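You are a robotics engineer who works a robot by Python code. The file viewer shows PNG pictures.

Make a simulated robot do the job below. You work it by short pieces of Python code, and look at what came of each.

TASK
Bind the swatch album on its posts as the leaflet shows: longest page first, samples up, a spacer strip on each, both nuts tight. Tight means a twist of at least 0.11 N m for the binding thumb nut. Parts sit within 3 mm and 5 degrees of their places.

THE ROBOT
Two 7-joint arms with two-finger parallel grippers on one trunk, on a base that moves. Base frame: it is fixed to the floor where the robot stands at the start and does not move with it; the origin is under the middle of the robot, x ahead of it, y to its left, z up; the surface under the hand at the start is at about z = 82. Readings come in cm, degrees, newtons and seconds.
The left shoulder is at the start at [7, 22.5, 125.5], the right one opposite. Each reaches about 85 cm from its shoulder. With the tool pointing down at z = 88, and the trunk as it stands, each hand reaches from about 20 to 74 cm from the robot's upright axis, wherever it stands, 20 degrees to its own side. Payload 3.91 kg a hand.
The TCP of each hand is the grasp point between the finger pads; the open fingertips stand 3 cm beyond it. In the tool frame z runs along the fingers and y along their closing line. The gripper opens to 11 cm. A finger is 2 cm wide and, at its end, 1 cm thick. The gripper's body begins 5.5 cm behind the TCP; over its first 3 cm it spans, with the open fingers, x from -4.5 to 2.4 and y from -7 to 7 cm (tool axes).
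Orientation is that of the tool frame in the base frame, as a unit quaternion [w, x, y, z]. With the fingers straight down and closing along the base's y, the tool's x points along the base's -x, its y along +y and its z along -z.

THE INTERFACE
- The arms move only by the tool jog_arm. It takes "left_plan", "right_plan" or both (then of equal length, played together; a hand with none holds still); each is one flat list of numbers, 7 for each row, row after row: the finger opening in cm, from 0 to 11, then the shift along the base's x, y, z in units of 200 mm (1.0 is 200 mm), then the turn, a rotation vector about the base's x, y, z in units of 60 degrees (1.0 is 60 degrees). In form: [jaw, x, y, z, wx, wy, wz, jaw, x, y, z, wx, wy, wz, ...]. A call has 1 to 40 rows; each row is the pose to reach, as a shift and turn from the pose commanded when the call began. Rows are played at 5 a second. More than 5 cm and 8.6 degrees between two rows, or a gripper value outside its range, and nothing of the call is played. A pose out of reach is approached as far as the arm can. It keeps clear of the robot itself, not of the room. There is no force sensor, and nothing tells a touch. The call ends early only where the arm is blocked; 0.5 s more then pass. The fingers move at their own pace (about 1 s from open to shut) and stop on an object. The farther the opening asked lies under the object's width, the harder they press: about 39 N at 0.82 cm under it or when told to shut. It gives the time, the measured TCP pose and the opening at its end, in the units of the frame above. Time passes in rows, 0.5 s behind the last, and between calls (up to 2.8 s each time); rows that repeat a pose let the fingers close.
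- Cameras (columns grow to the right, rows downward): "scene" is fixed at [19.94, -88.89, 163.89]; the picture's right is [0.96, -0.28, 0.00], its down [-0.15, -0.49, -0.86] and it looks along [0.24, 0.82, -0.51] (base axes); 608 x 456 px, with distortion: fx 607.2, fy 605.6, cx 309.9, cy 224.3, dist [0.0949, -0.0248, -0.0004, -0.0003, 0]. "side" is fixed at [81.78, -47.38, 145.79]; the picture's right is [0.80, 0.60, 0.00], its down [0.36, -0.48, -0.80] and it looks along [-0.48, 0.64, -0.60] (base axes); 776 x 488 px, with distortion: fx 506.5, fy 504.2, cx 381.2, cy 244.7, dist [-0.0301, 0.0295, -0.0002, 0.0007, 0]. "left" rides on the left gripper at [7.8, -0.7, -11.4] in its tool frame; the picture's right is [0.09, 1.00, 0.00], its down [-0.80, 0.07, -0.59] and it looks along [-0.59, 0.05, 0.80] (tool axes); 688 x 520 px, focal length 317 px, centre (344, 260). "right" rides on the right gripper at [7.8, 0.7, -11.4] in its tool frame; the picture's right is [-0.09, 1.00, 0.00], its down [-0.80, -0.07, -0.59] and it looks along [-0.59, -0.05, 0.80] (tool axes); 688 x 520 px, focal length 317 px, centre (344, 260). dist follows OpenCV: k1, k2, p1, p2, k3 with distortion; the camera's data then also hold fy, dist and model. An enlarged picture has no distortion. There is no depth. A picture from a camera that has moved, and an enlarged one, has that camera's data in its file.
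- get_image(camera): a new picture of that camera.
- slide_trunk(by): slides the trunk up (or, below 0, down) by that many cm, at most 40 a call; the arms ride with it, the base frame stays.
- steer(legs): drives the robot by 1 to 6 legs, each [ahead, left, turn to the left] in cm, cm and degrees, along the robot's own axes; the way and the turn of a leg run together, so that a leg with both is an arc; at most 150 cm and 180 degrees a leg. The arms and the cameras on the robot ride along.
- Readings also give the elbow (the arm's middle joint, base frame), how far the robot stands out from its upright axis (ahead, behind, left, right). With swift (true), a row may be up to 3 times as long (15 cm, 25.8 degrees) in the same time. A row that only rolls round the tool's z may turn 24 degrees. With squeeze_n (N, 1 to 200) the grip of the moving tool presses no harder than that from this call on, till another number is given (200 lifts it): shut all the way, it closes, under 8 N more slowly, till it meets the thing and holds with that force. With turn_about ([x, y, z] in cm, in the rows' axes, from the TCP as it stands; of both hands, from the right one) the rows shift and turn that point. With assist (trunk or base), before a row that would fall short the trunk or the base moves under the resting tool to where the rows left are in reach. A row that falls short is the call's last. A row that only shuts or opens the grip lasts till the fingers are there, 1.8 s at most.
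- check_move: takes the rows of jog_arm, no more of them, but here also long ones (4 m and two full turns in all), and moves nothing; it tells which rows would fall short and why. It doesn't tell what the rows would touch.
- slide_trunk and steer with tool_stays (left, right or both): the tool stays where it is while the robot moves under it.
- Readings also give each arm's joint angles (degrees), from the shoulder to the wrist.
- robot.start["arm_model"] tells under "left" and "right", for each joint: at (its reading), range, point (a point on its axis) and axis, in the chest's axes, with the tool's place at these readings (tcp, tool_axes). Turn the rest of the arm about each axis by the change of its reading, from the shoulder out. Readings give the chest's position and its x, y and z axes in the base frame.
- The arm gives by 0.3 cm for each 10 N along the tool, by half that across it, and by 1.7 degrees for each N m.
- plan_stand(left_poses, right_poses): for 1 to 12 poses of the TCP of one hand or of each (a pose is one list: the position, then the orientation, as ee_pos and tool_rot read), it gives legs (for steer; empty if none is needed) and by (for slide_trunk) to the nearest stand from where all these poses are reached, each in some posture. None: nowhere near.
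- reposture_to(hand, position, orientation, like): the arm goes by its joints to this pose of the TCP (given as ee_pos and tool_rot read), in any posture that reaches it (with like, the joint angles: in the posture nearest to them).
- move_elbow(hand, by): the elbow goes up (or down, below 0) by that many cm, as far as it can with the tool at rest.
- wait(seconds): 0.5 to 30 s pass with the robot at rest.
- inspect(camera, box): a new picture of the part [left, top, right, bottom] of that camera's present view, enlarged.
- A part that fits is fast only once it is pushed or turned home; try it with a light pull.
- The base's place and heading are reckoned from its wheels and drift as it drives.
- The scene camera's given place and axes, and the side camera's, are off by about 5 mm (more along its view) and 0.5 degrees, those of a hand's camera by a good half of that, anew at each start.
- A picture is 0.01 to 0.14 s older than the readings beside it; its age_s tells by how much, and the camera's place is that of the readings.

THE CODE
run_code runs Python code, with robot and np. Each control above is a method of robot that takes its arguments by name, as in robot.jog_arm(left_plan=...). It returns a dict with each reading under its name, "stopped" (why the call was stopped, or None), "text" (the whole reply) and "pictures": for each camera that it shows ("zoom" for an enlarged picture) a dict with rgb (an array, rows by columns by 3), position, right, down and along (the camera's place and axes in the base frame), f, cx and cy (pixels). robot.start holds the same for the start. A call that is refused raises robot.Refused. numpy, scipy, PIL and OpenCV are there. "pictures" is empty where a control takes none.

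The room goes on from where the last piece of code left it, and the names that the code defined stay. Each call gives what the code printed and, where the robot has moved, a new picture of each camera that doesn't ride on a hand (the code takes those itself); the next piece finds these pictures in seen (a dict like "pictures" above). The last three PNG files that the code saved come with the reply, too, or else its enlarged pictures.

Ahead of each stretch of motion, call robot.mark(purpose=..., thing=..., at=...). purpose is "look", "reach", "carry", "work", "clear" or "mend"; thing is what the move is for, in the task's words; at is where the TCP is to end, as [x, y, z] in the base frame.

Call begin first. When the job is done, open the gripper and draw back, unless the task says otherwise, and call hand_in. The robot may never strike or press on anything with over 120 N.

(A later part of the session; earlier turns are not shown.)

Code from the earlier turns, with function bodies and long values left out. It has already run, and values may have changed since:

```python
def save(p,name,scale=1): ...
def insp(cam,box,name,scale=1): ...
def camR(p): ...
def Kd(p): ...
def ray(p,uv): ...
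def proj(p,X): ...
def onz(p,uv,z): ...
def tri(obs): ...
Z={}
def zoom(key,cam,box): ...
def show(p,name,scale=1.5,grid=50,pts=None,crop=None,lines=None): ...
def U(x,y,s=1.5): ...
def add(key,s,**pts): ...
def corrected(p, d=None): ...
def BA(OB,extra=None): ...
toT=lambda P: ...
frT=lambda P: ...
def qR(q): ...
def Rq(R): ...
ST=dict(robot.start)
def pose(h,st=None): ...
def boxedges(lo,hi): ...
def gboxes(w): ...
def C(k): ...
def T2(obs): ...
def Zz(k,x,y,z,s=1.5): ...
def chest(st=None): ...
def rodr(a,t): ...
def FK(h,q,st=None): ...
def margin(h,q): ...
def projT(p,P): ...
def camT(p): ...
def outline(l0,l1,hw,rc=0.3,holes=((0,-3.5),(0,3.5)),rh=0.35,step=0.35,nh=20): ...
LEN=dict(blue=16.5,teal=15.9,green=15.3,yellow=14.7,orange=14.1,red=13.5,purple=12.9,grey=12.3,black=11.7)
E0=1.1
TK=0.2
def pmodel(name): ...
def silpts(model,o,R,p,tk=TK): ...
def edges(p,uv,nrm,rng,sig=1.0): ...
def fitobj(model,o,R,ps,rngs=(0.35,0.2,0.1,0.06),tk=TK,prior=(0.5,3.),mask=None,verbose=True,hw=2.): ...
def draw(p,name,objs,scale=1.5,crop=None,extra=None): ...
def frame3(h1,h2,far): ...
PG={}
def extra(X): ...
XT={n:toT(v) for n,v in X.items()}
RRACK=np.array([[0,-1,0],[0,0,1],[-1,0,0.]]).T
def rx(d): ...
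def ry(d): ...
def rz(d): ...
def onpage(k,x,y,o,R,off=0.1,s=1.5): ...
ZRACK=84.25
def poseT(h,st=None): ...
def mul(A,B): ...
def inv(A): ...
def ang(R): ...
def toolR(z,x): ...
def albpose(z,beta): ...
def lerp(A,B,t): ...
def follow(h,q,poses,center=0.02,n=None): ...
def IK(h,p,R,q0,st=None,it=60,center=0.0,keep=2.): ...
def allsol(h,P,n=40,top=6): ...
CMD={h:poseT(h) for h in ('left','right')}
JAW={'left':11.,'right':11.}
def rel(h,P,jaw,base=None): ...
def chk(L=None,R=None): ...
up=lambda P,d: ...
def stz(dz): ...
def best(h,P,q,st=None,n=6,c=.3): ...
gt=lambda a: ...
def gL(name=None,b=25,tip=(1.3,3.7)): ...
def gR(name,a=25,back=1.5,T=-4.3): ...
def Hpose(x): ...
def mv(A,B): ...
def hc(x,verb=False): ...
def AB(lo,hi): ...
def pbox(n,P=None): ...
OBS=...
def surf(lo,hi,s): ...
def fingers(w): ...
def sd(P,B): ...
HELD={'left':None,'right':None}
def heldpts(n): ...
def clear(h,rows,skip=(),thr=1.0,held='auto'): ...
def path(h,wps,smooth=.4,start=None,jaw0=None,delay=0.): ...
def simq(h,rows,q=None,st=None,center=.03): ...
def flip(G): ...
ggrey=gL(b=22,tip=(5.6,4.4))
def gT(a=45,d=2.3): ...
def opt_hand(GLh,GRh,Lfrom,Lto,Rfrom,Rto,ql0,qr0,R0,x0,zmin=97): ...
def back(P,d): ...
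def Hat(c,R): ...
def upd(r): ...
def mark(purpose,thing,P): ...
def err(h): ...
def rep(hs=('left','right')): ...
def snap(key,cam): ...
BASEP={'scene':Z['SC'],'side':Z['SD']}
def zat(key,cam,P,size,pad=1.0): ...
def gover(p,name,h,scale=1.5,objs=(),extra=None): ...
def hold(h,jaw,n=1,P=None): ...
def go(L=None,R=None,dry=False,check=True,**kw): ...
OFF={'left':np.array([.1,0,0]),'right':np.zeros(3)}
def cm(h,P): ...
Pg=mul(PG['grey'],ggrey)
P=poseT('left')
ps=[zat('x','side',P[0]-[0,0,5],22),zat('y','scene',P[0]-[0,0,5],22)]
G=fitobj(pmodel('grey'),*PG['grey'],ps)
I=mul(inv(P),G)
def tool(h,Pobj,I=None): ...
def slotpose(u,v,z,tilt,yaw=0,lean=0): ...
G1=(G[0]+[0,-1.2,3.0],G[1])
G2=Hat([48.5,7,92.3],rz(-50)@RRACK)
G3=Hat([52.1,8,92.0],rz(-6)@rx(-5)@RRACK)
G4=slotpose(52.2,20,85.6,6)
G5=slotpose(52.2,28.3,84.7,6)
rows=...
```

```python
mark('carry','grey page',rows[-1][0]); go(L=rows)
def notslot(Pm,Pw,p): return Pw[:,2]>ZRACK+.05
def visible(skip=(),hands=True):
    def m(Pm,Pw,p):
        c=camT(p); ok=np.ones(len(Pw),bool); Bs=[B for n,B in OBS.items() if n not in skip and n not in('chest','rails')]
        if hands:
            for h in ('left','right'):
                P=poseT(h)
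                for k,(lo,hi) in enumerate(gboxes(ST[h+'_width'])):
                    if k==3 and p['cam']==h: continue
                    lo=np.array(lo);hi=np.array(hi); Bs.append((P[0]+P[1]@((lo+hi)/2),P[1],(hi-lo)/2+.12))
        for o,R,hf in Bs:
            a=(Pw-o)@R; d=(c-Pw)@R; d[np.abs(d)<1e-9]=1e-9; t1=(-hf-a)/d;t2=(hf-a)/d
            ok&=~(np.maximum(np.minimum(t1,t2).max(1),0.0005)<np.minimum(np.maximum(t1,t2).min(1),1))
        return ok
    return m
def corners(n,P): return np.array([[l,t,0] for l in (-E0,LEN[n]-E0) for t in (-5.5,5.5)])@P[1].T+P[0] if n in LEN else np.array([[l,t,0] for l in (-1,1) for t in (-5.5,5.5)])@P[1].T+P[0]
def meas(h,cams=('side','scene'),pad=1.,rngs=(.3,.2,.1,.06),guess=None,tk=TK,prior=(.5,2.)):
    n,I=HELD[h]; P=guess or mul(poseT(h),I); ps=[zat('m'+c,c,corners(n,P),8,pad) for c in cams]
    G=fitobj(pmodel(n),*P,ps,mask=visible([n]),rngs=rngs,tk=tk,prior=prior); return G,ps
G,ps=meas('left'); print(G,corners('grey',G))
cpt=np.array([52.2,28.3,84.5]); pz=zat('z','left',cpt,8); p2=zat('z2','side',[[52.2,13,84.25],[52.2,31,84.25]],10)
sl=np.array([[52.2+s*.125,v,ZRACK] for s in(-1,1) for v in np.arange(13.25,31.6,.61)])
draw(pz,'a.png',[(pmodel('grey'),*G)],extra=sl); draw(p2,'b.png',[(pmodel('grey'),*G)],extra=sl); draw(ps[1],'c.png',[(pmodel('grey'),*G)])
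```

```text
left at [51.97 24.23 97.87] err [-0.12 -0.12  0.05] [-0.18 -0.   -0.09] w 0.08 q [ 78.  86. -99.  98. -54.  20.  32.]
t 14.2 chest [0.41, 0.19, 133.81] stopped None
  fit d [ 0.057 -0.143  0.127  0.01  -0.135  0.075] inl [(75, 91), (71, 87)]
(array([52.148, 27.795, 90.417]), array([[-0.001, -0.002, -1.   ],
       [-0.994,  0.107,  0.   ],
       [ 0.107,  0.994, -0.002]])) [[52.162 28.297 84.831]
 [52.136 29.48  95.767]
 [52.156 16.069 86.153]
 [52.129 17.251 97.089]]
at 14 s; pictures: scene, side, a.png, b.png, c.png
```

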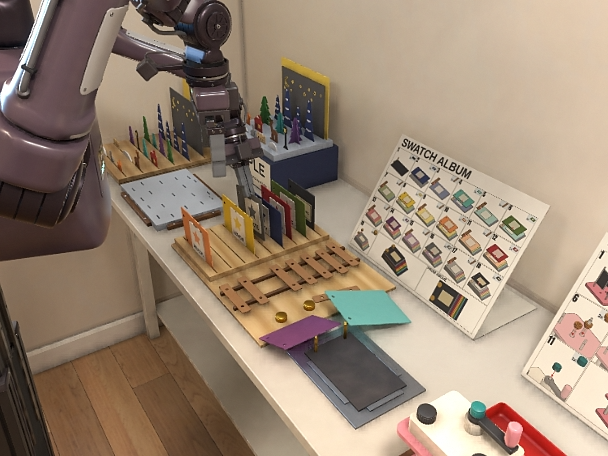

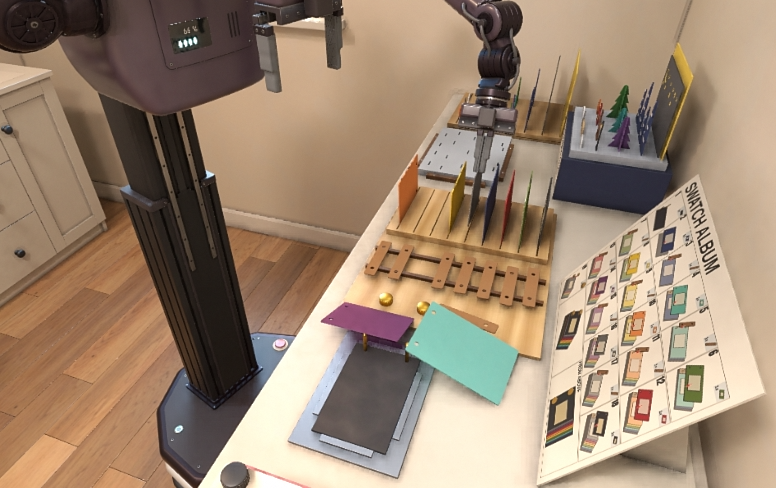

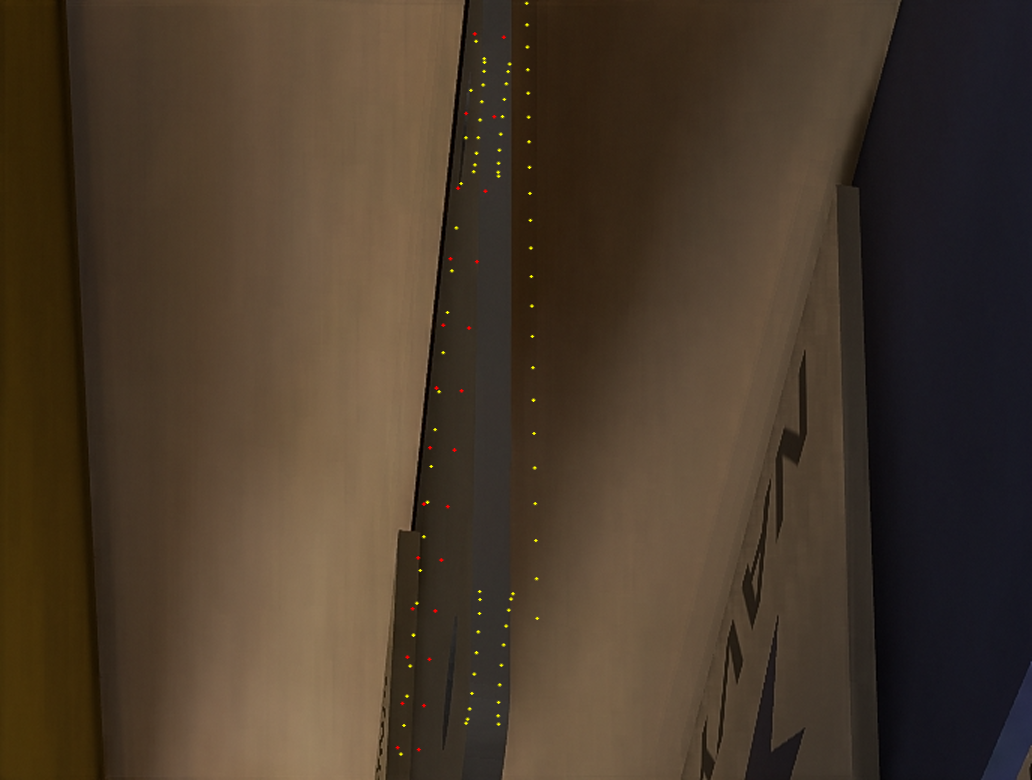

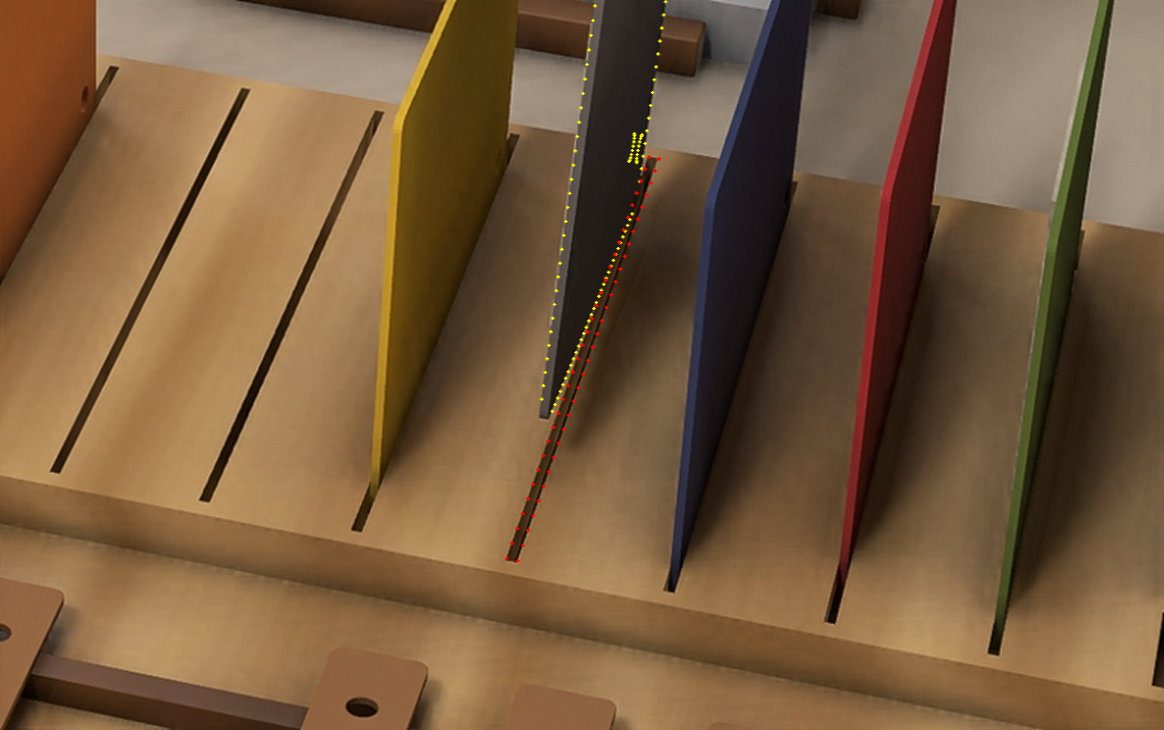

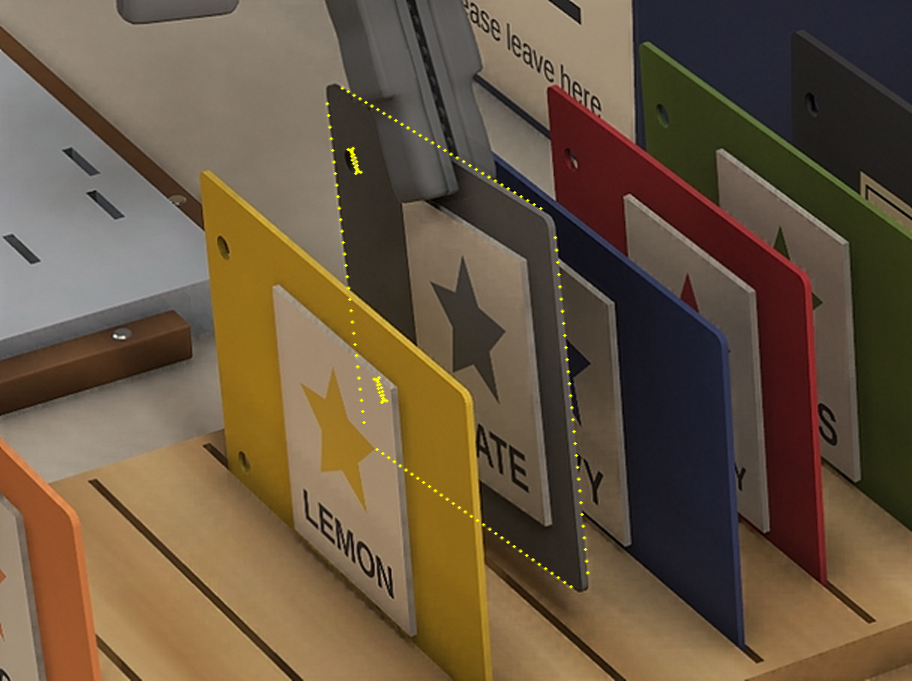

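```python
def sync(h,G): HELD[h]=(HELD[h][0],mul(inv(CMD[h]),G))
sync('left',G)
T1=(G[0]+[0.005,0,-1.05],G[1])
rows=path('left',[(tool('left',T1),0,1.6)],smooth=.2)
mark('carry','grey page',rows[-1][0]); go(L=rows)
G,ps=meas('left'); print(corners('grey',G),corners('grey',T1))
pz=zat('z','left',cpt,8); p2=zat('z2','side',[[52.2,13,84.25],[52.2,31,84.25]],10)
show(pz,'a.png'); draw(p2,'b.png',[(pmodel('grey'),*G)])
```

```text
left at [51.95 24.09 97.36] err [-0.13 -0.26  0.59] [ 0.28 -0.25 -0.12] w 0.11 q [  77.   85. -100.   98.  -53.   20.   32.]
t 15.5 chest [0.31, 0.11, 133.78] stopped None
  fit d [ 0.225  0.199 -0.183  0.304  0.081  0.146] inl [(79, 89), (70, 84)]
[[52.315 28.329 84.21 ]
 [52.255 29.4   95.157]
 [52.309 16.087 85.407]
 [52.25  17.158 96.355]] [[52.167 28.297 83.781]
 [52.141 29.48  94.717]
 [52.161 16.069 85.103]
 [52.134 17.251 96.039]]
at 16 s; pictures: scene, side, a.png, b.png
```

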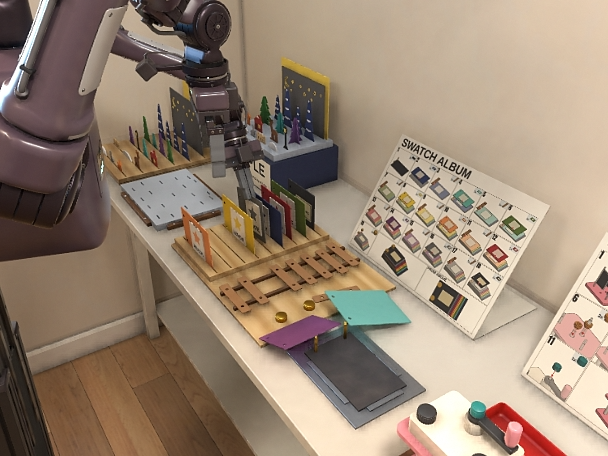

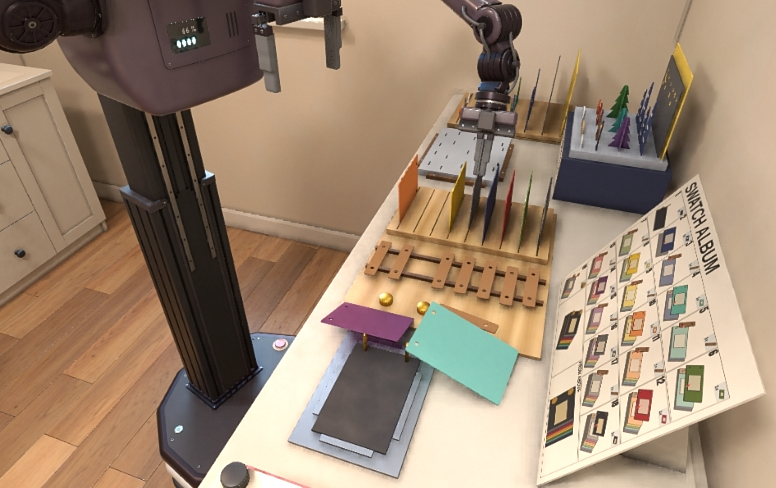

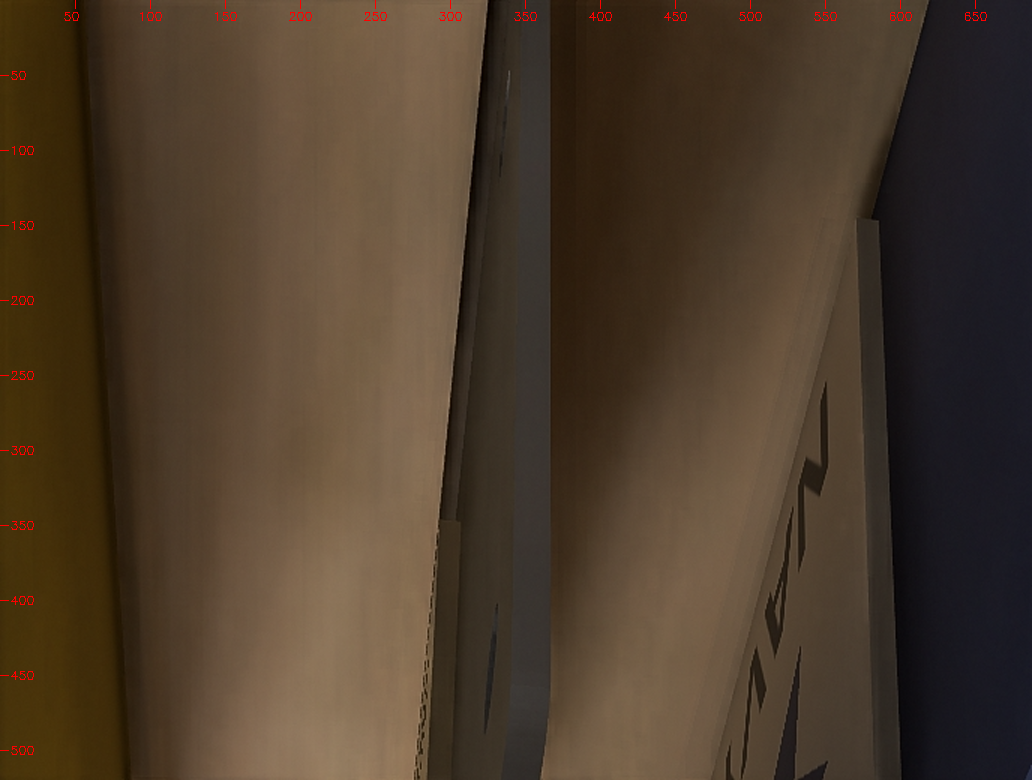

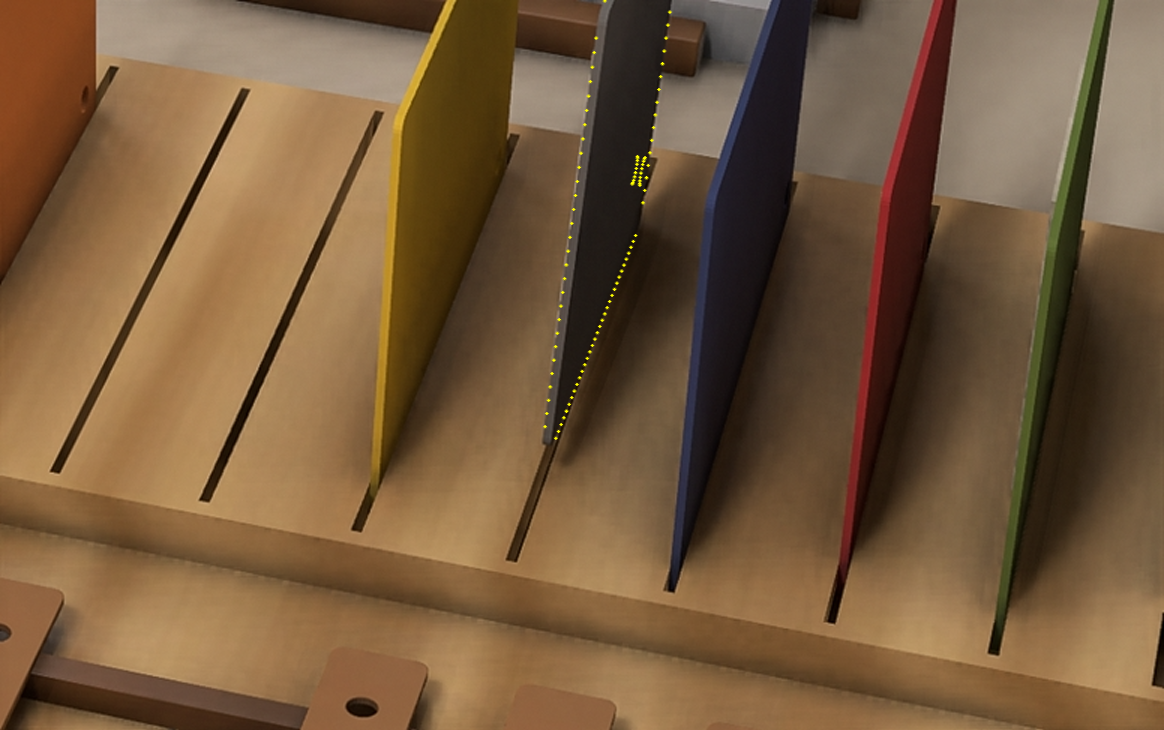

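```python
def sh(P,d): return P[0]+np.array(d,float),P[1]
c0=CMD['left']
rows=path('left',[(sh(c0,[-.1,0,.28]),0,1.2),(sh(c0,[-.38,0,.26]),0,.45),(sh(c0,[-.2,0,0]),0,.8)],smooth=.1)
mark('mend','grey page',rows[-1][0]); go(L=rows)
G,ps=meas('left'); print(corners('grey',G))
pz=zat('z','left',cpt,8); p2=zat('z2','side',[[52.2,13,84.25],[52.2,31,84.25]],10)
show(pz,'a.png'); draw(p2,'b.png',[(pmodel('grey'),*G)])
```

```text
left at [52.   24.14 97.26] err [ 0.11 -0.21  0.49] [ 0.13 -0.67 -0.18] w 0.11 q [  76.   85. -100.   98.  -52.   20.   31.]
t 17.2 chest [0.29, 0.08, 133.78] stopped None
  fit d [ 0.036  0.183 -0.065  0.646  0.007  0.118] inl [(75, 96), (70, 85)]
[[52.278 28.361 84.222]
 [52.127 29.394 95.172]
 [52.243 16.115 85.377]
 [52.091 17.149 96.328]]
at 17 s; pictures: scene, side, a.png, b.png
```

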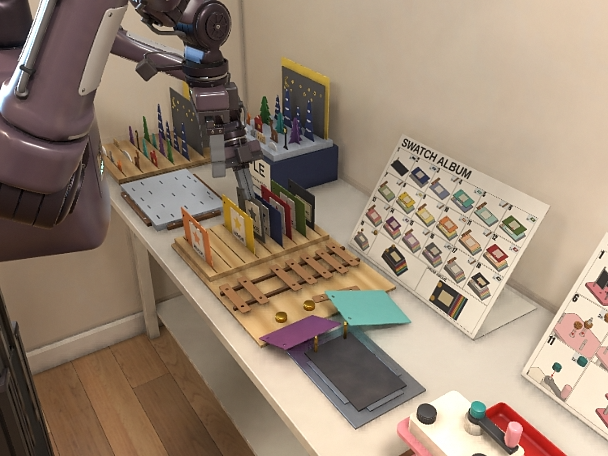

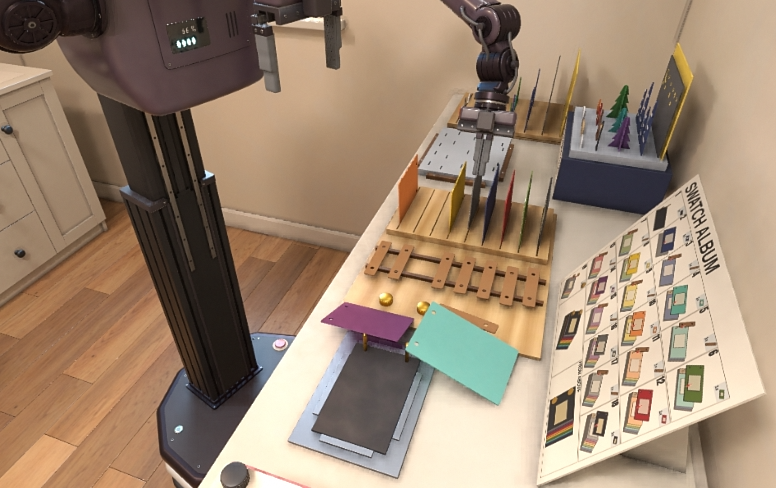

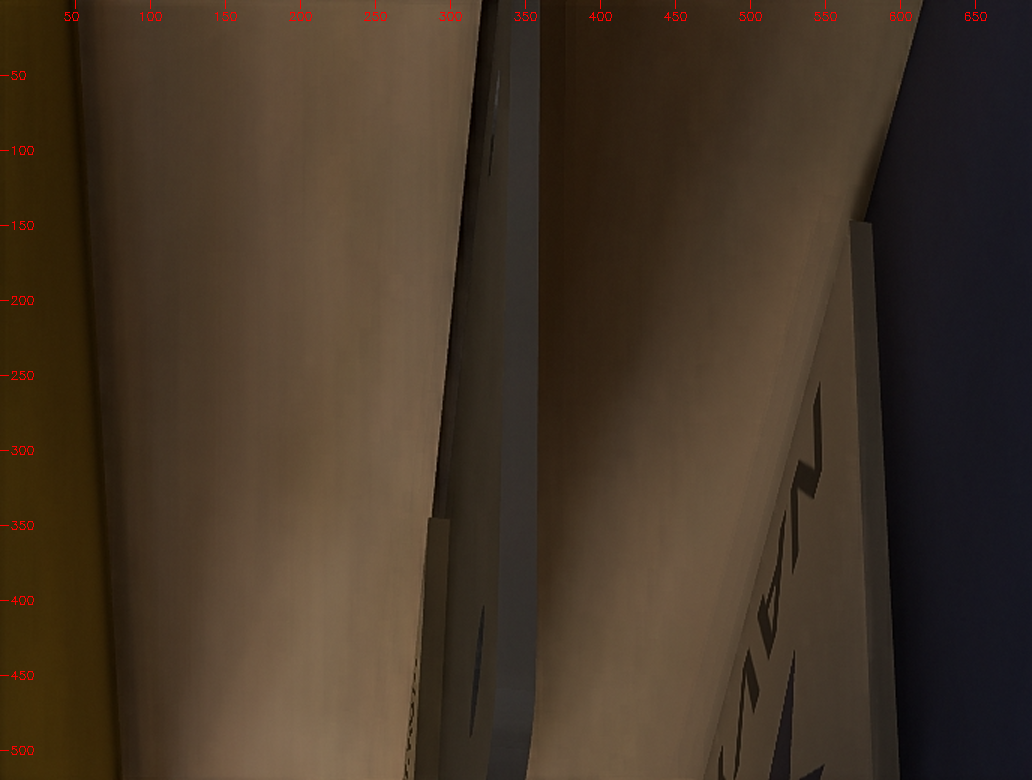

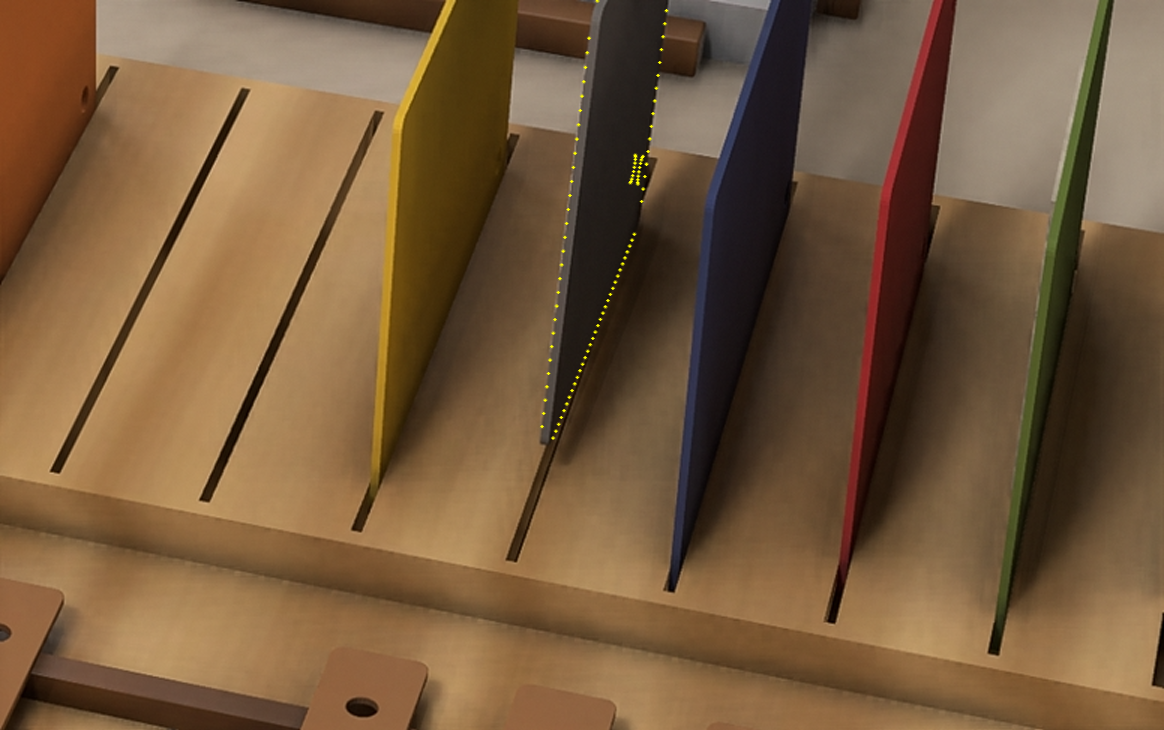

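```python
rows=path('left',[(sh(CMD['left'],[.06,0,.58]),0,1.5)],smooth=.1)
mark('mend','grey page',rows[-1][0]); go(L=rows)
G,ps=meas('left'); print(corners('grey',G))
pz=zat('z','left',cpt,8); p2=zat('z2','side',[[52.2,26,84.25],[52.2,31,84.25]],8)
show(pz,'a.png'); draw(p2,'b.png',[(pmodel('grey'),*G)],extra=sl)
```

```text
left at [51.98 24.34 97.3 ] err [ 0.03 -0.02 -0.05] [-0.   -0.01 -0.02] w 0.11 q [ 77.  86. -99.  98. -53.  20.  32.]
t 18.1 chest [0.37, 0.39, 133.7] stopped None
  fit d [ 0.051  0.192 -0.013  0.663 -0.13   0.096] inl [(67, 91), (70, 83)]
[[52.125 28.537 84.302]
 [52.07  29.593 95.252]
 [52.132 16.294 85.484]
 [52.078 17.35  96.433]]
at 18 s; pictures: scene, side, a.png, b.png
```

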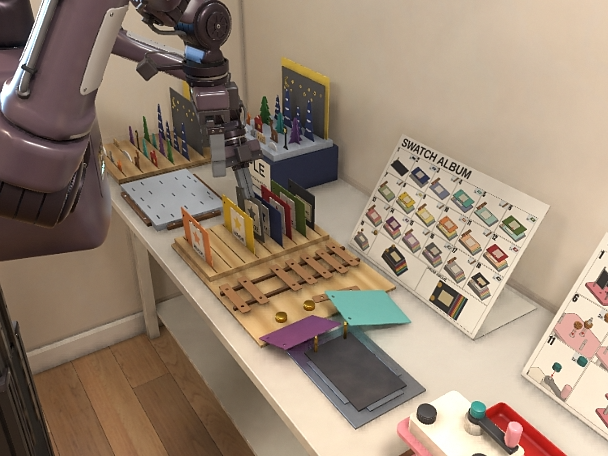

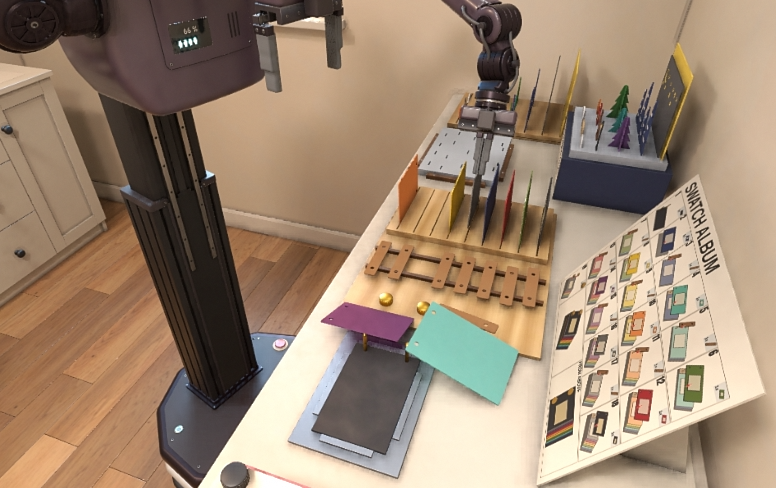

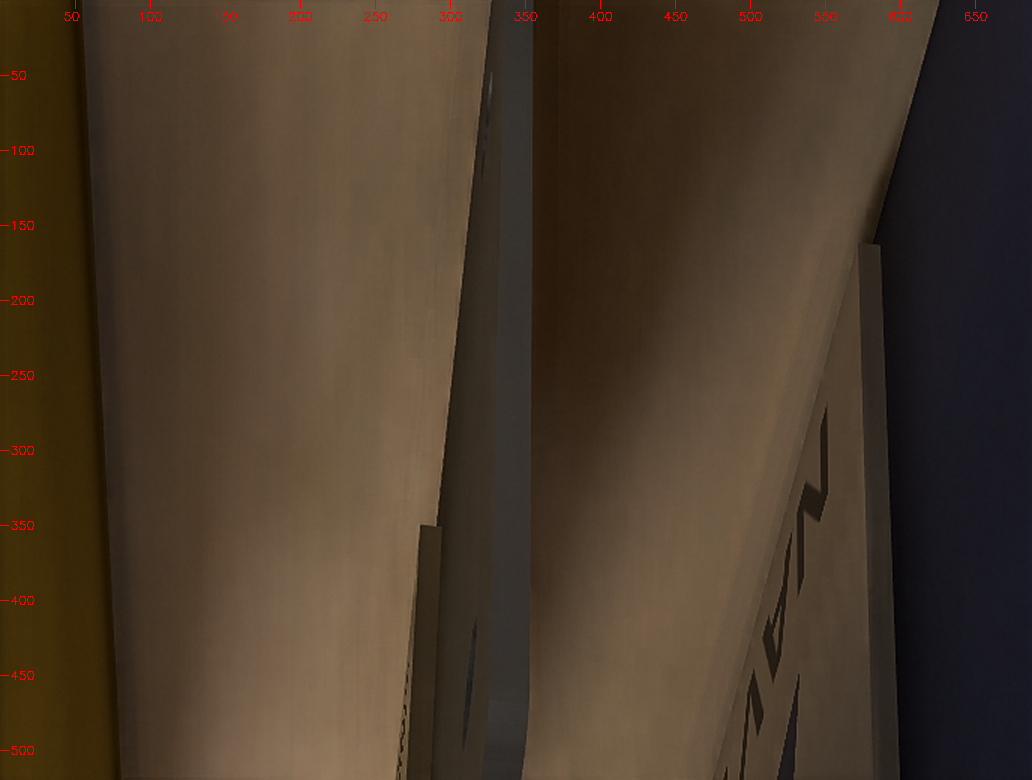

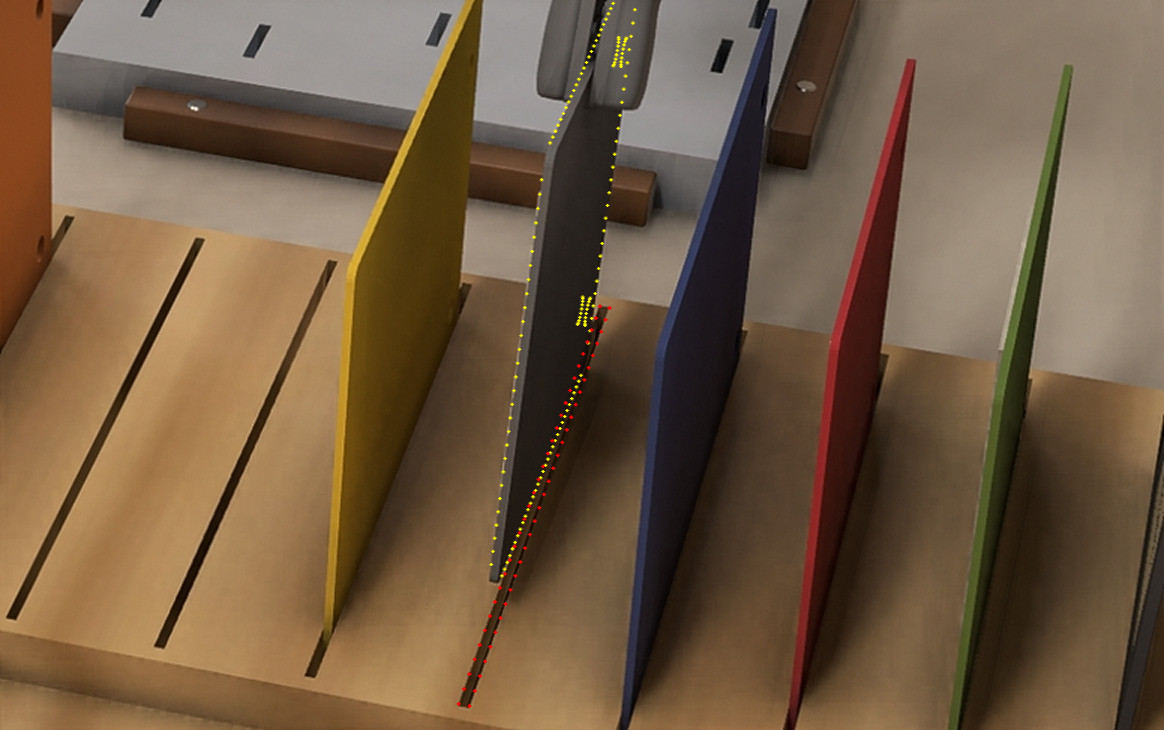

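```python
G,ps=meas('left'); c=corners('grey',G); print(c)
d=52.17-c[0,0]; print(d)
c0=CMD['left']
rows=[(sh(c0,[d,0,0]),0),(sh(c0,[d,0,-.03]),0),(sh(c0,[d,0,-.12]),0),(sh(c0,[d,0,-.25]),0),(sh(c0,[d,0,-.38]),0)]
mark('carry','grey page',rows[-1][0]); go(L=rows)
G,ps=meas('left'); print(corners('grey',G))
pz=zat('z','left',cpt,8); p2=zat('z2','side',[[52.2,26,84.25],[52.2,31,84.25]],8)
show(pz,'a.png'); draw(p2,'b.png',[])
```

```text
fit d [ 0.049  0.188 -0.02   0.614 -0.129  0.104] inl [(62, 91), (71, 83)]
[[52.123 28.528 84.295]
 [52.069 29.594 95.243]
 [52.132 16.286 85.487]
 [52.078 17.352 96.435]]
0.04678582163710843
left at [51.93 24.3  97.32] err [-0.06 -0.05  0.35] [ 0.24  0.03 -0.03] w 0.11 q [ 76.  85. -99.  98. -53.  20.  32.]
t 19.4 chest [0.29, 0.26, 133.81] stopped None
  fit d [ 0.079  0.104 -0.166  0.269  0.235  0.063] inl [(75, 89), (61, 84)]
[[52.065 28.427 84.183]
 [52.089 29.512 95.13 ]
 [52.072 16.187 85.397]
 [52.096 17.272 96.343]]
at 19 s; pictures: scene, side, a.png, b.png
```

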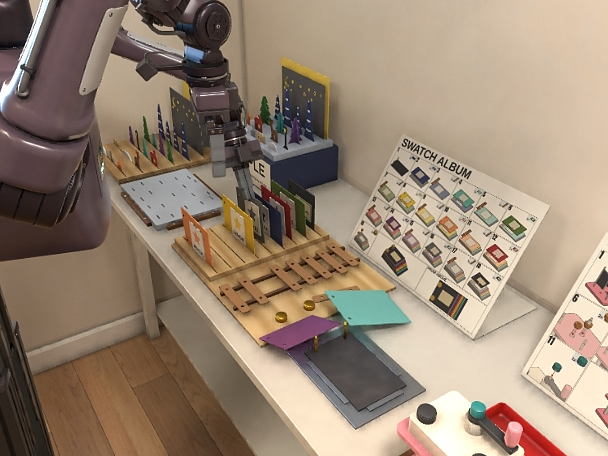

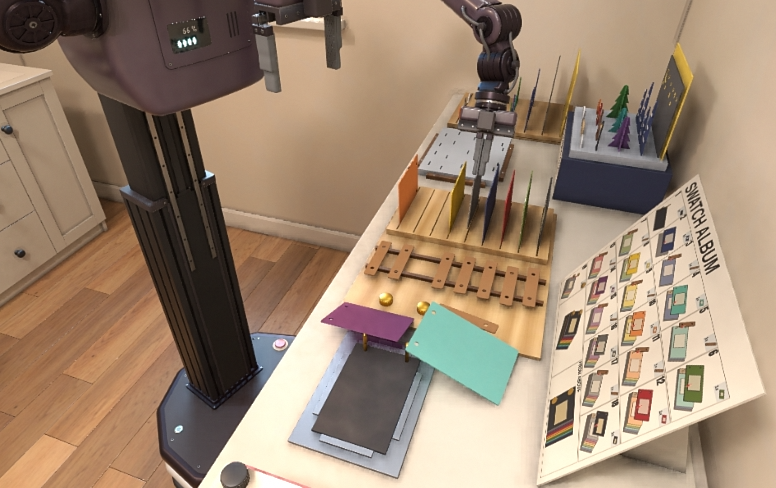

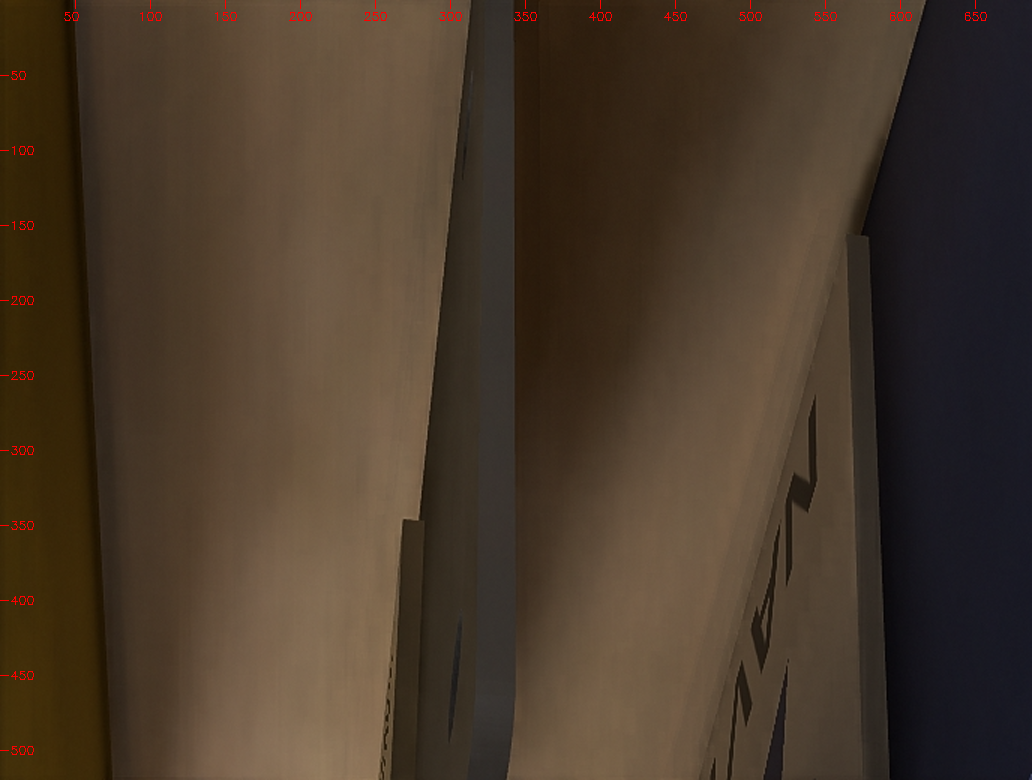

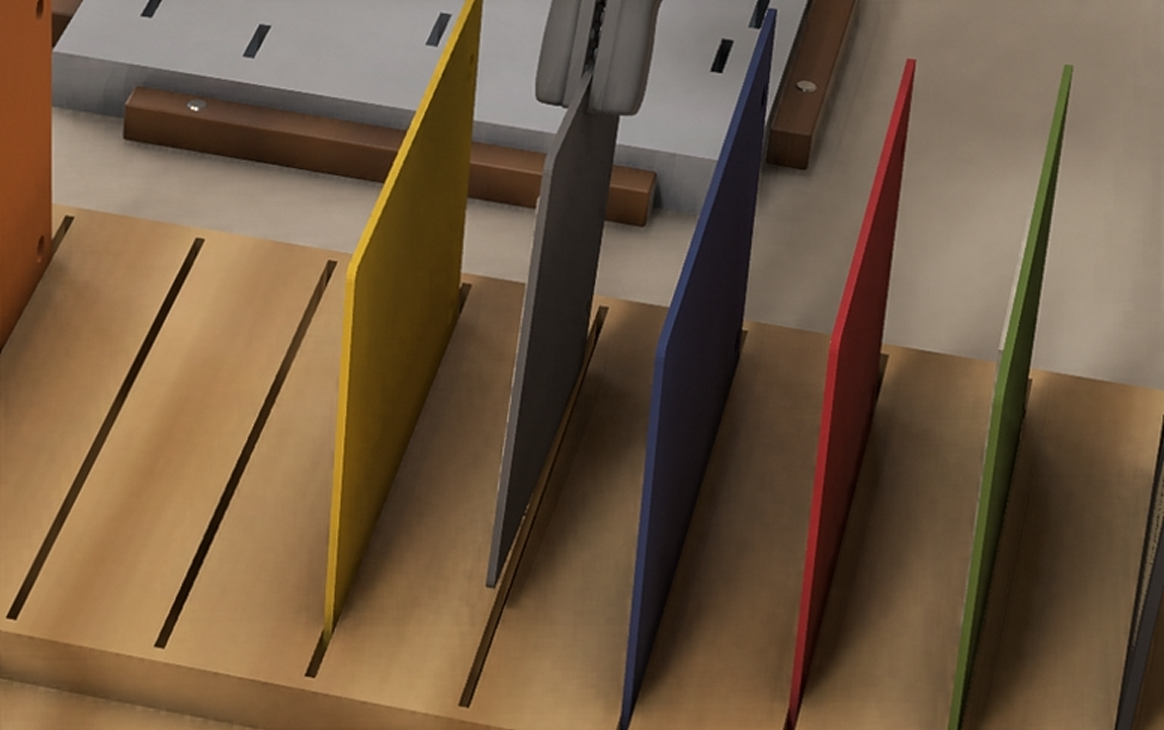

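```python
c0=CMD['left']
rows=path('left',[(sh(c0,[.2,0,.07]),0,1.),(sh(c0,[.8,0,.07]),0,.7),(sh(c0,[.6,0,-.15]),0,1.),(sh(c0,[.08,0,-.25]),0,1.5)],smooth=.1)
mark('mend','grey page',rows[-1][0]); go(L=rows)
G,ps=meas('left'); print(corners('grey',G))
pz=zat('z','left',cpt,8); p2=zat('z2','side',[[52.2,26,84.25],[52.2,31,84.25]],8)
show(pz,'a.png'); draw(p2,'b.png',[])
```

```text
left at [52.   24.32 96.62] err [-0.07 -0.03 -0.1 ] [0.   0.17 0.03] w 0.11 q [ 76.  85. -99.  97. -52.  20.  32.]
t 21.6 chest [0.42, 0.35, 133.8] stopped None
  fit d [ 0.168  0.291  0.013  2.169  0.362 -0.111] inl [(47, 66), (31, 80)]
[[52.177 28.766 83.666]
 [52.253 29.532 94.639]
 [52.165 16.496 84.524]
 [52.241 17.262 95.497]]
at 22 s; pictures: scene, side, a.png, b.png
```

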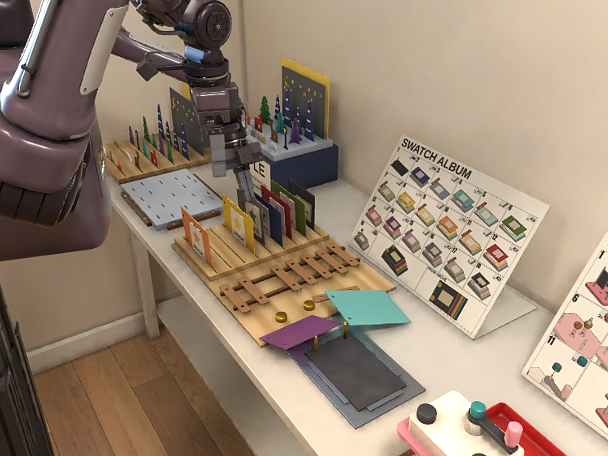

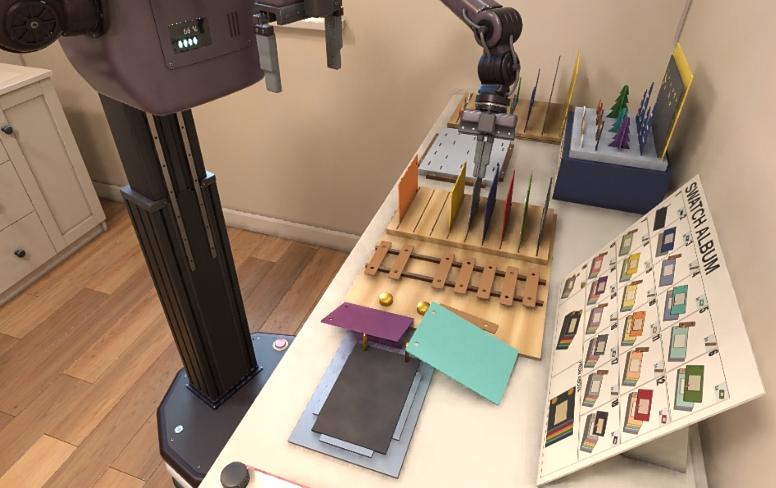

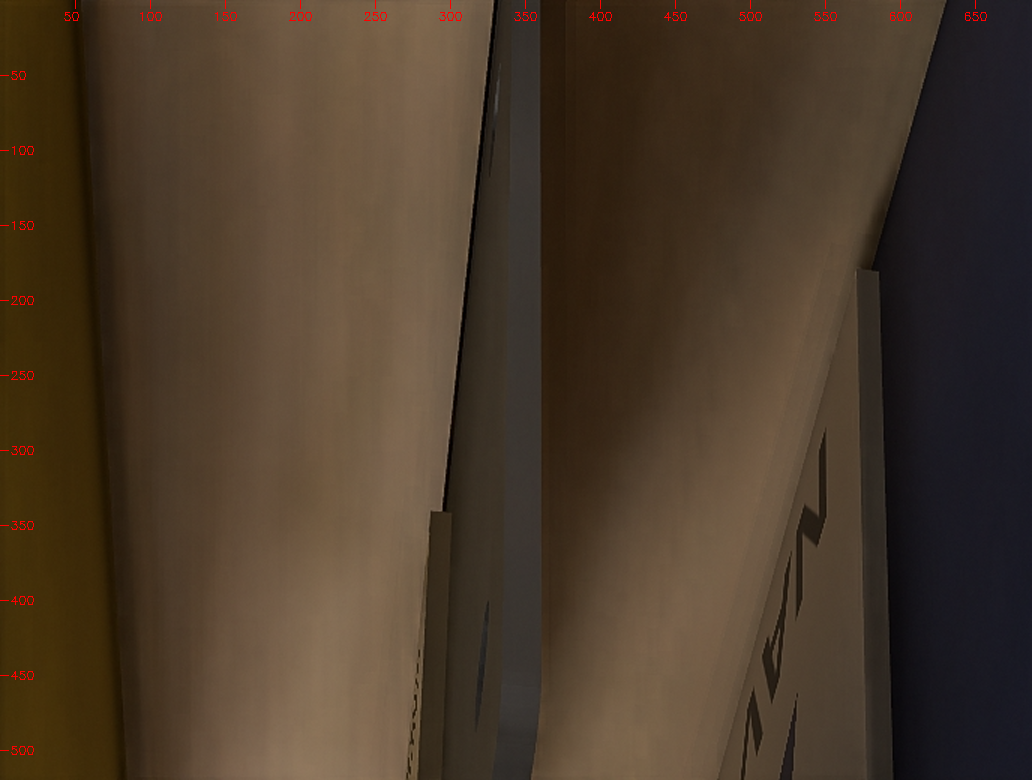

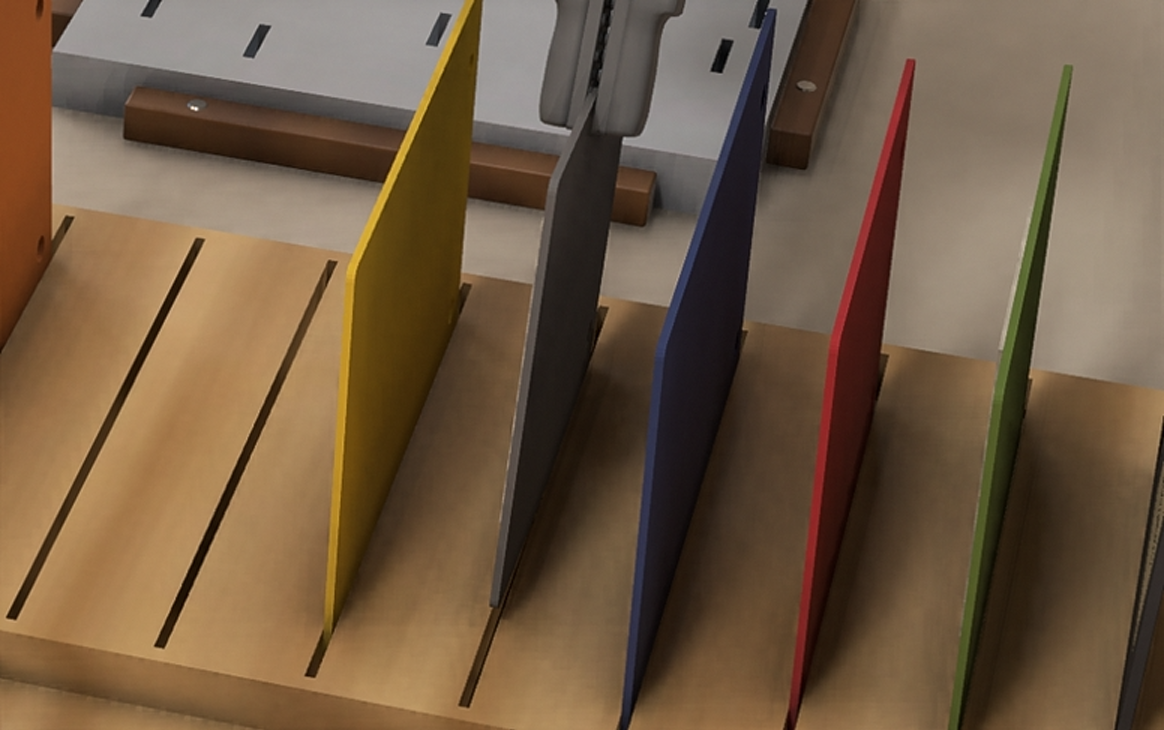

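```python
sync('left',G)
T1=slotpose(52.17,28.45,83.45,1.0); T2_=slotpose(52.17,28.45,83.12,0)
rows=path('left',[(tool('left',T1),0,1.5,5),(tool('left',T2_),0,1.5,5)],smooth=.2)
mark('carry','grey page',rows[-1][0]); go(L=rows)
G,ps=meas('left'); print(corners('grey',G)); draw(ps[0],'a.png',[(pmodel('grey'),*G)]);draw(ps[1],'b.png',[(pmodel('grey'),*G)])
```

```text
left at [51.96 23.37 95.85] err [-0.02 -0.06  0.02] [0.04 0.03 0.04] w 0.05 q [ 75.  83. -99.  99. -53.  15.  34.]
t 23.1 chest [0.43, 0.33, 133.8] stopped None
  fit d [ 0.274  0.471 -0.313 -1.266 -0.638 -0.658] inl [(39, 58), (58, 68)]
[[52.486 29.046 82.803]
 [52.371 29.281 93.8  ]
 [52.352 16.749 83.065]
 [52.237 16.985 94.062]]
at 23 s; pictures: scene, side, a.png, b.png
```

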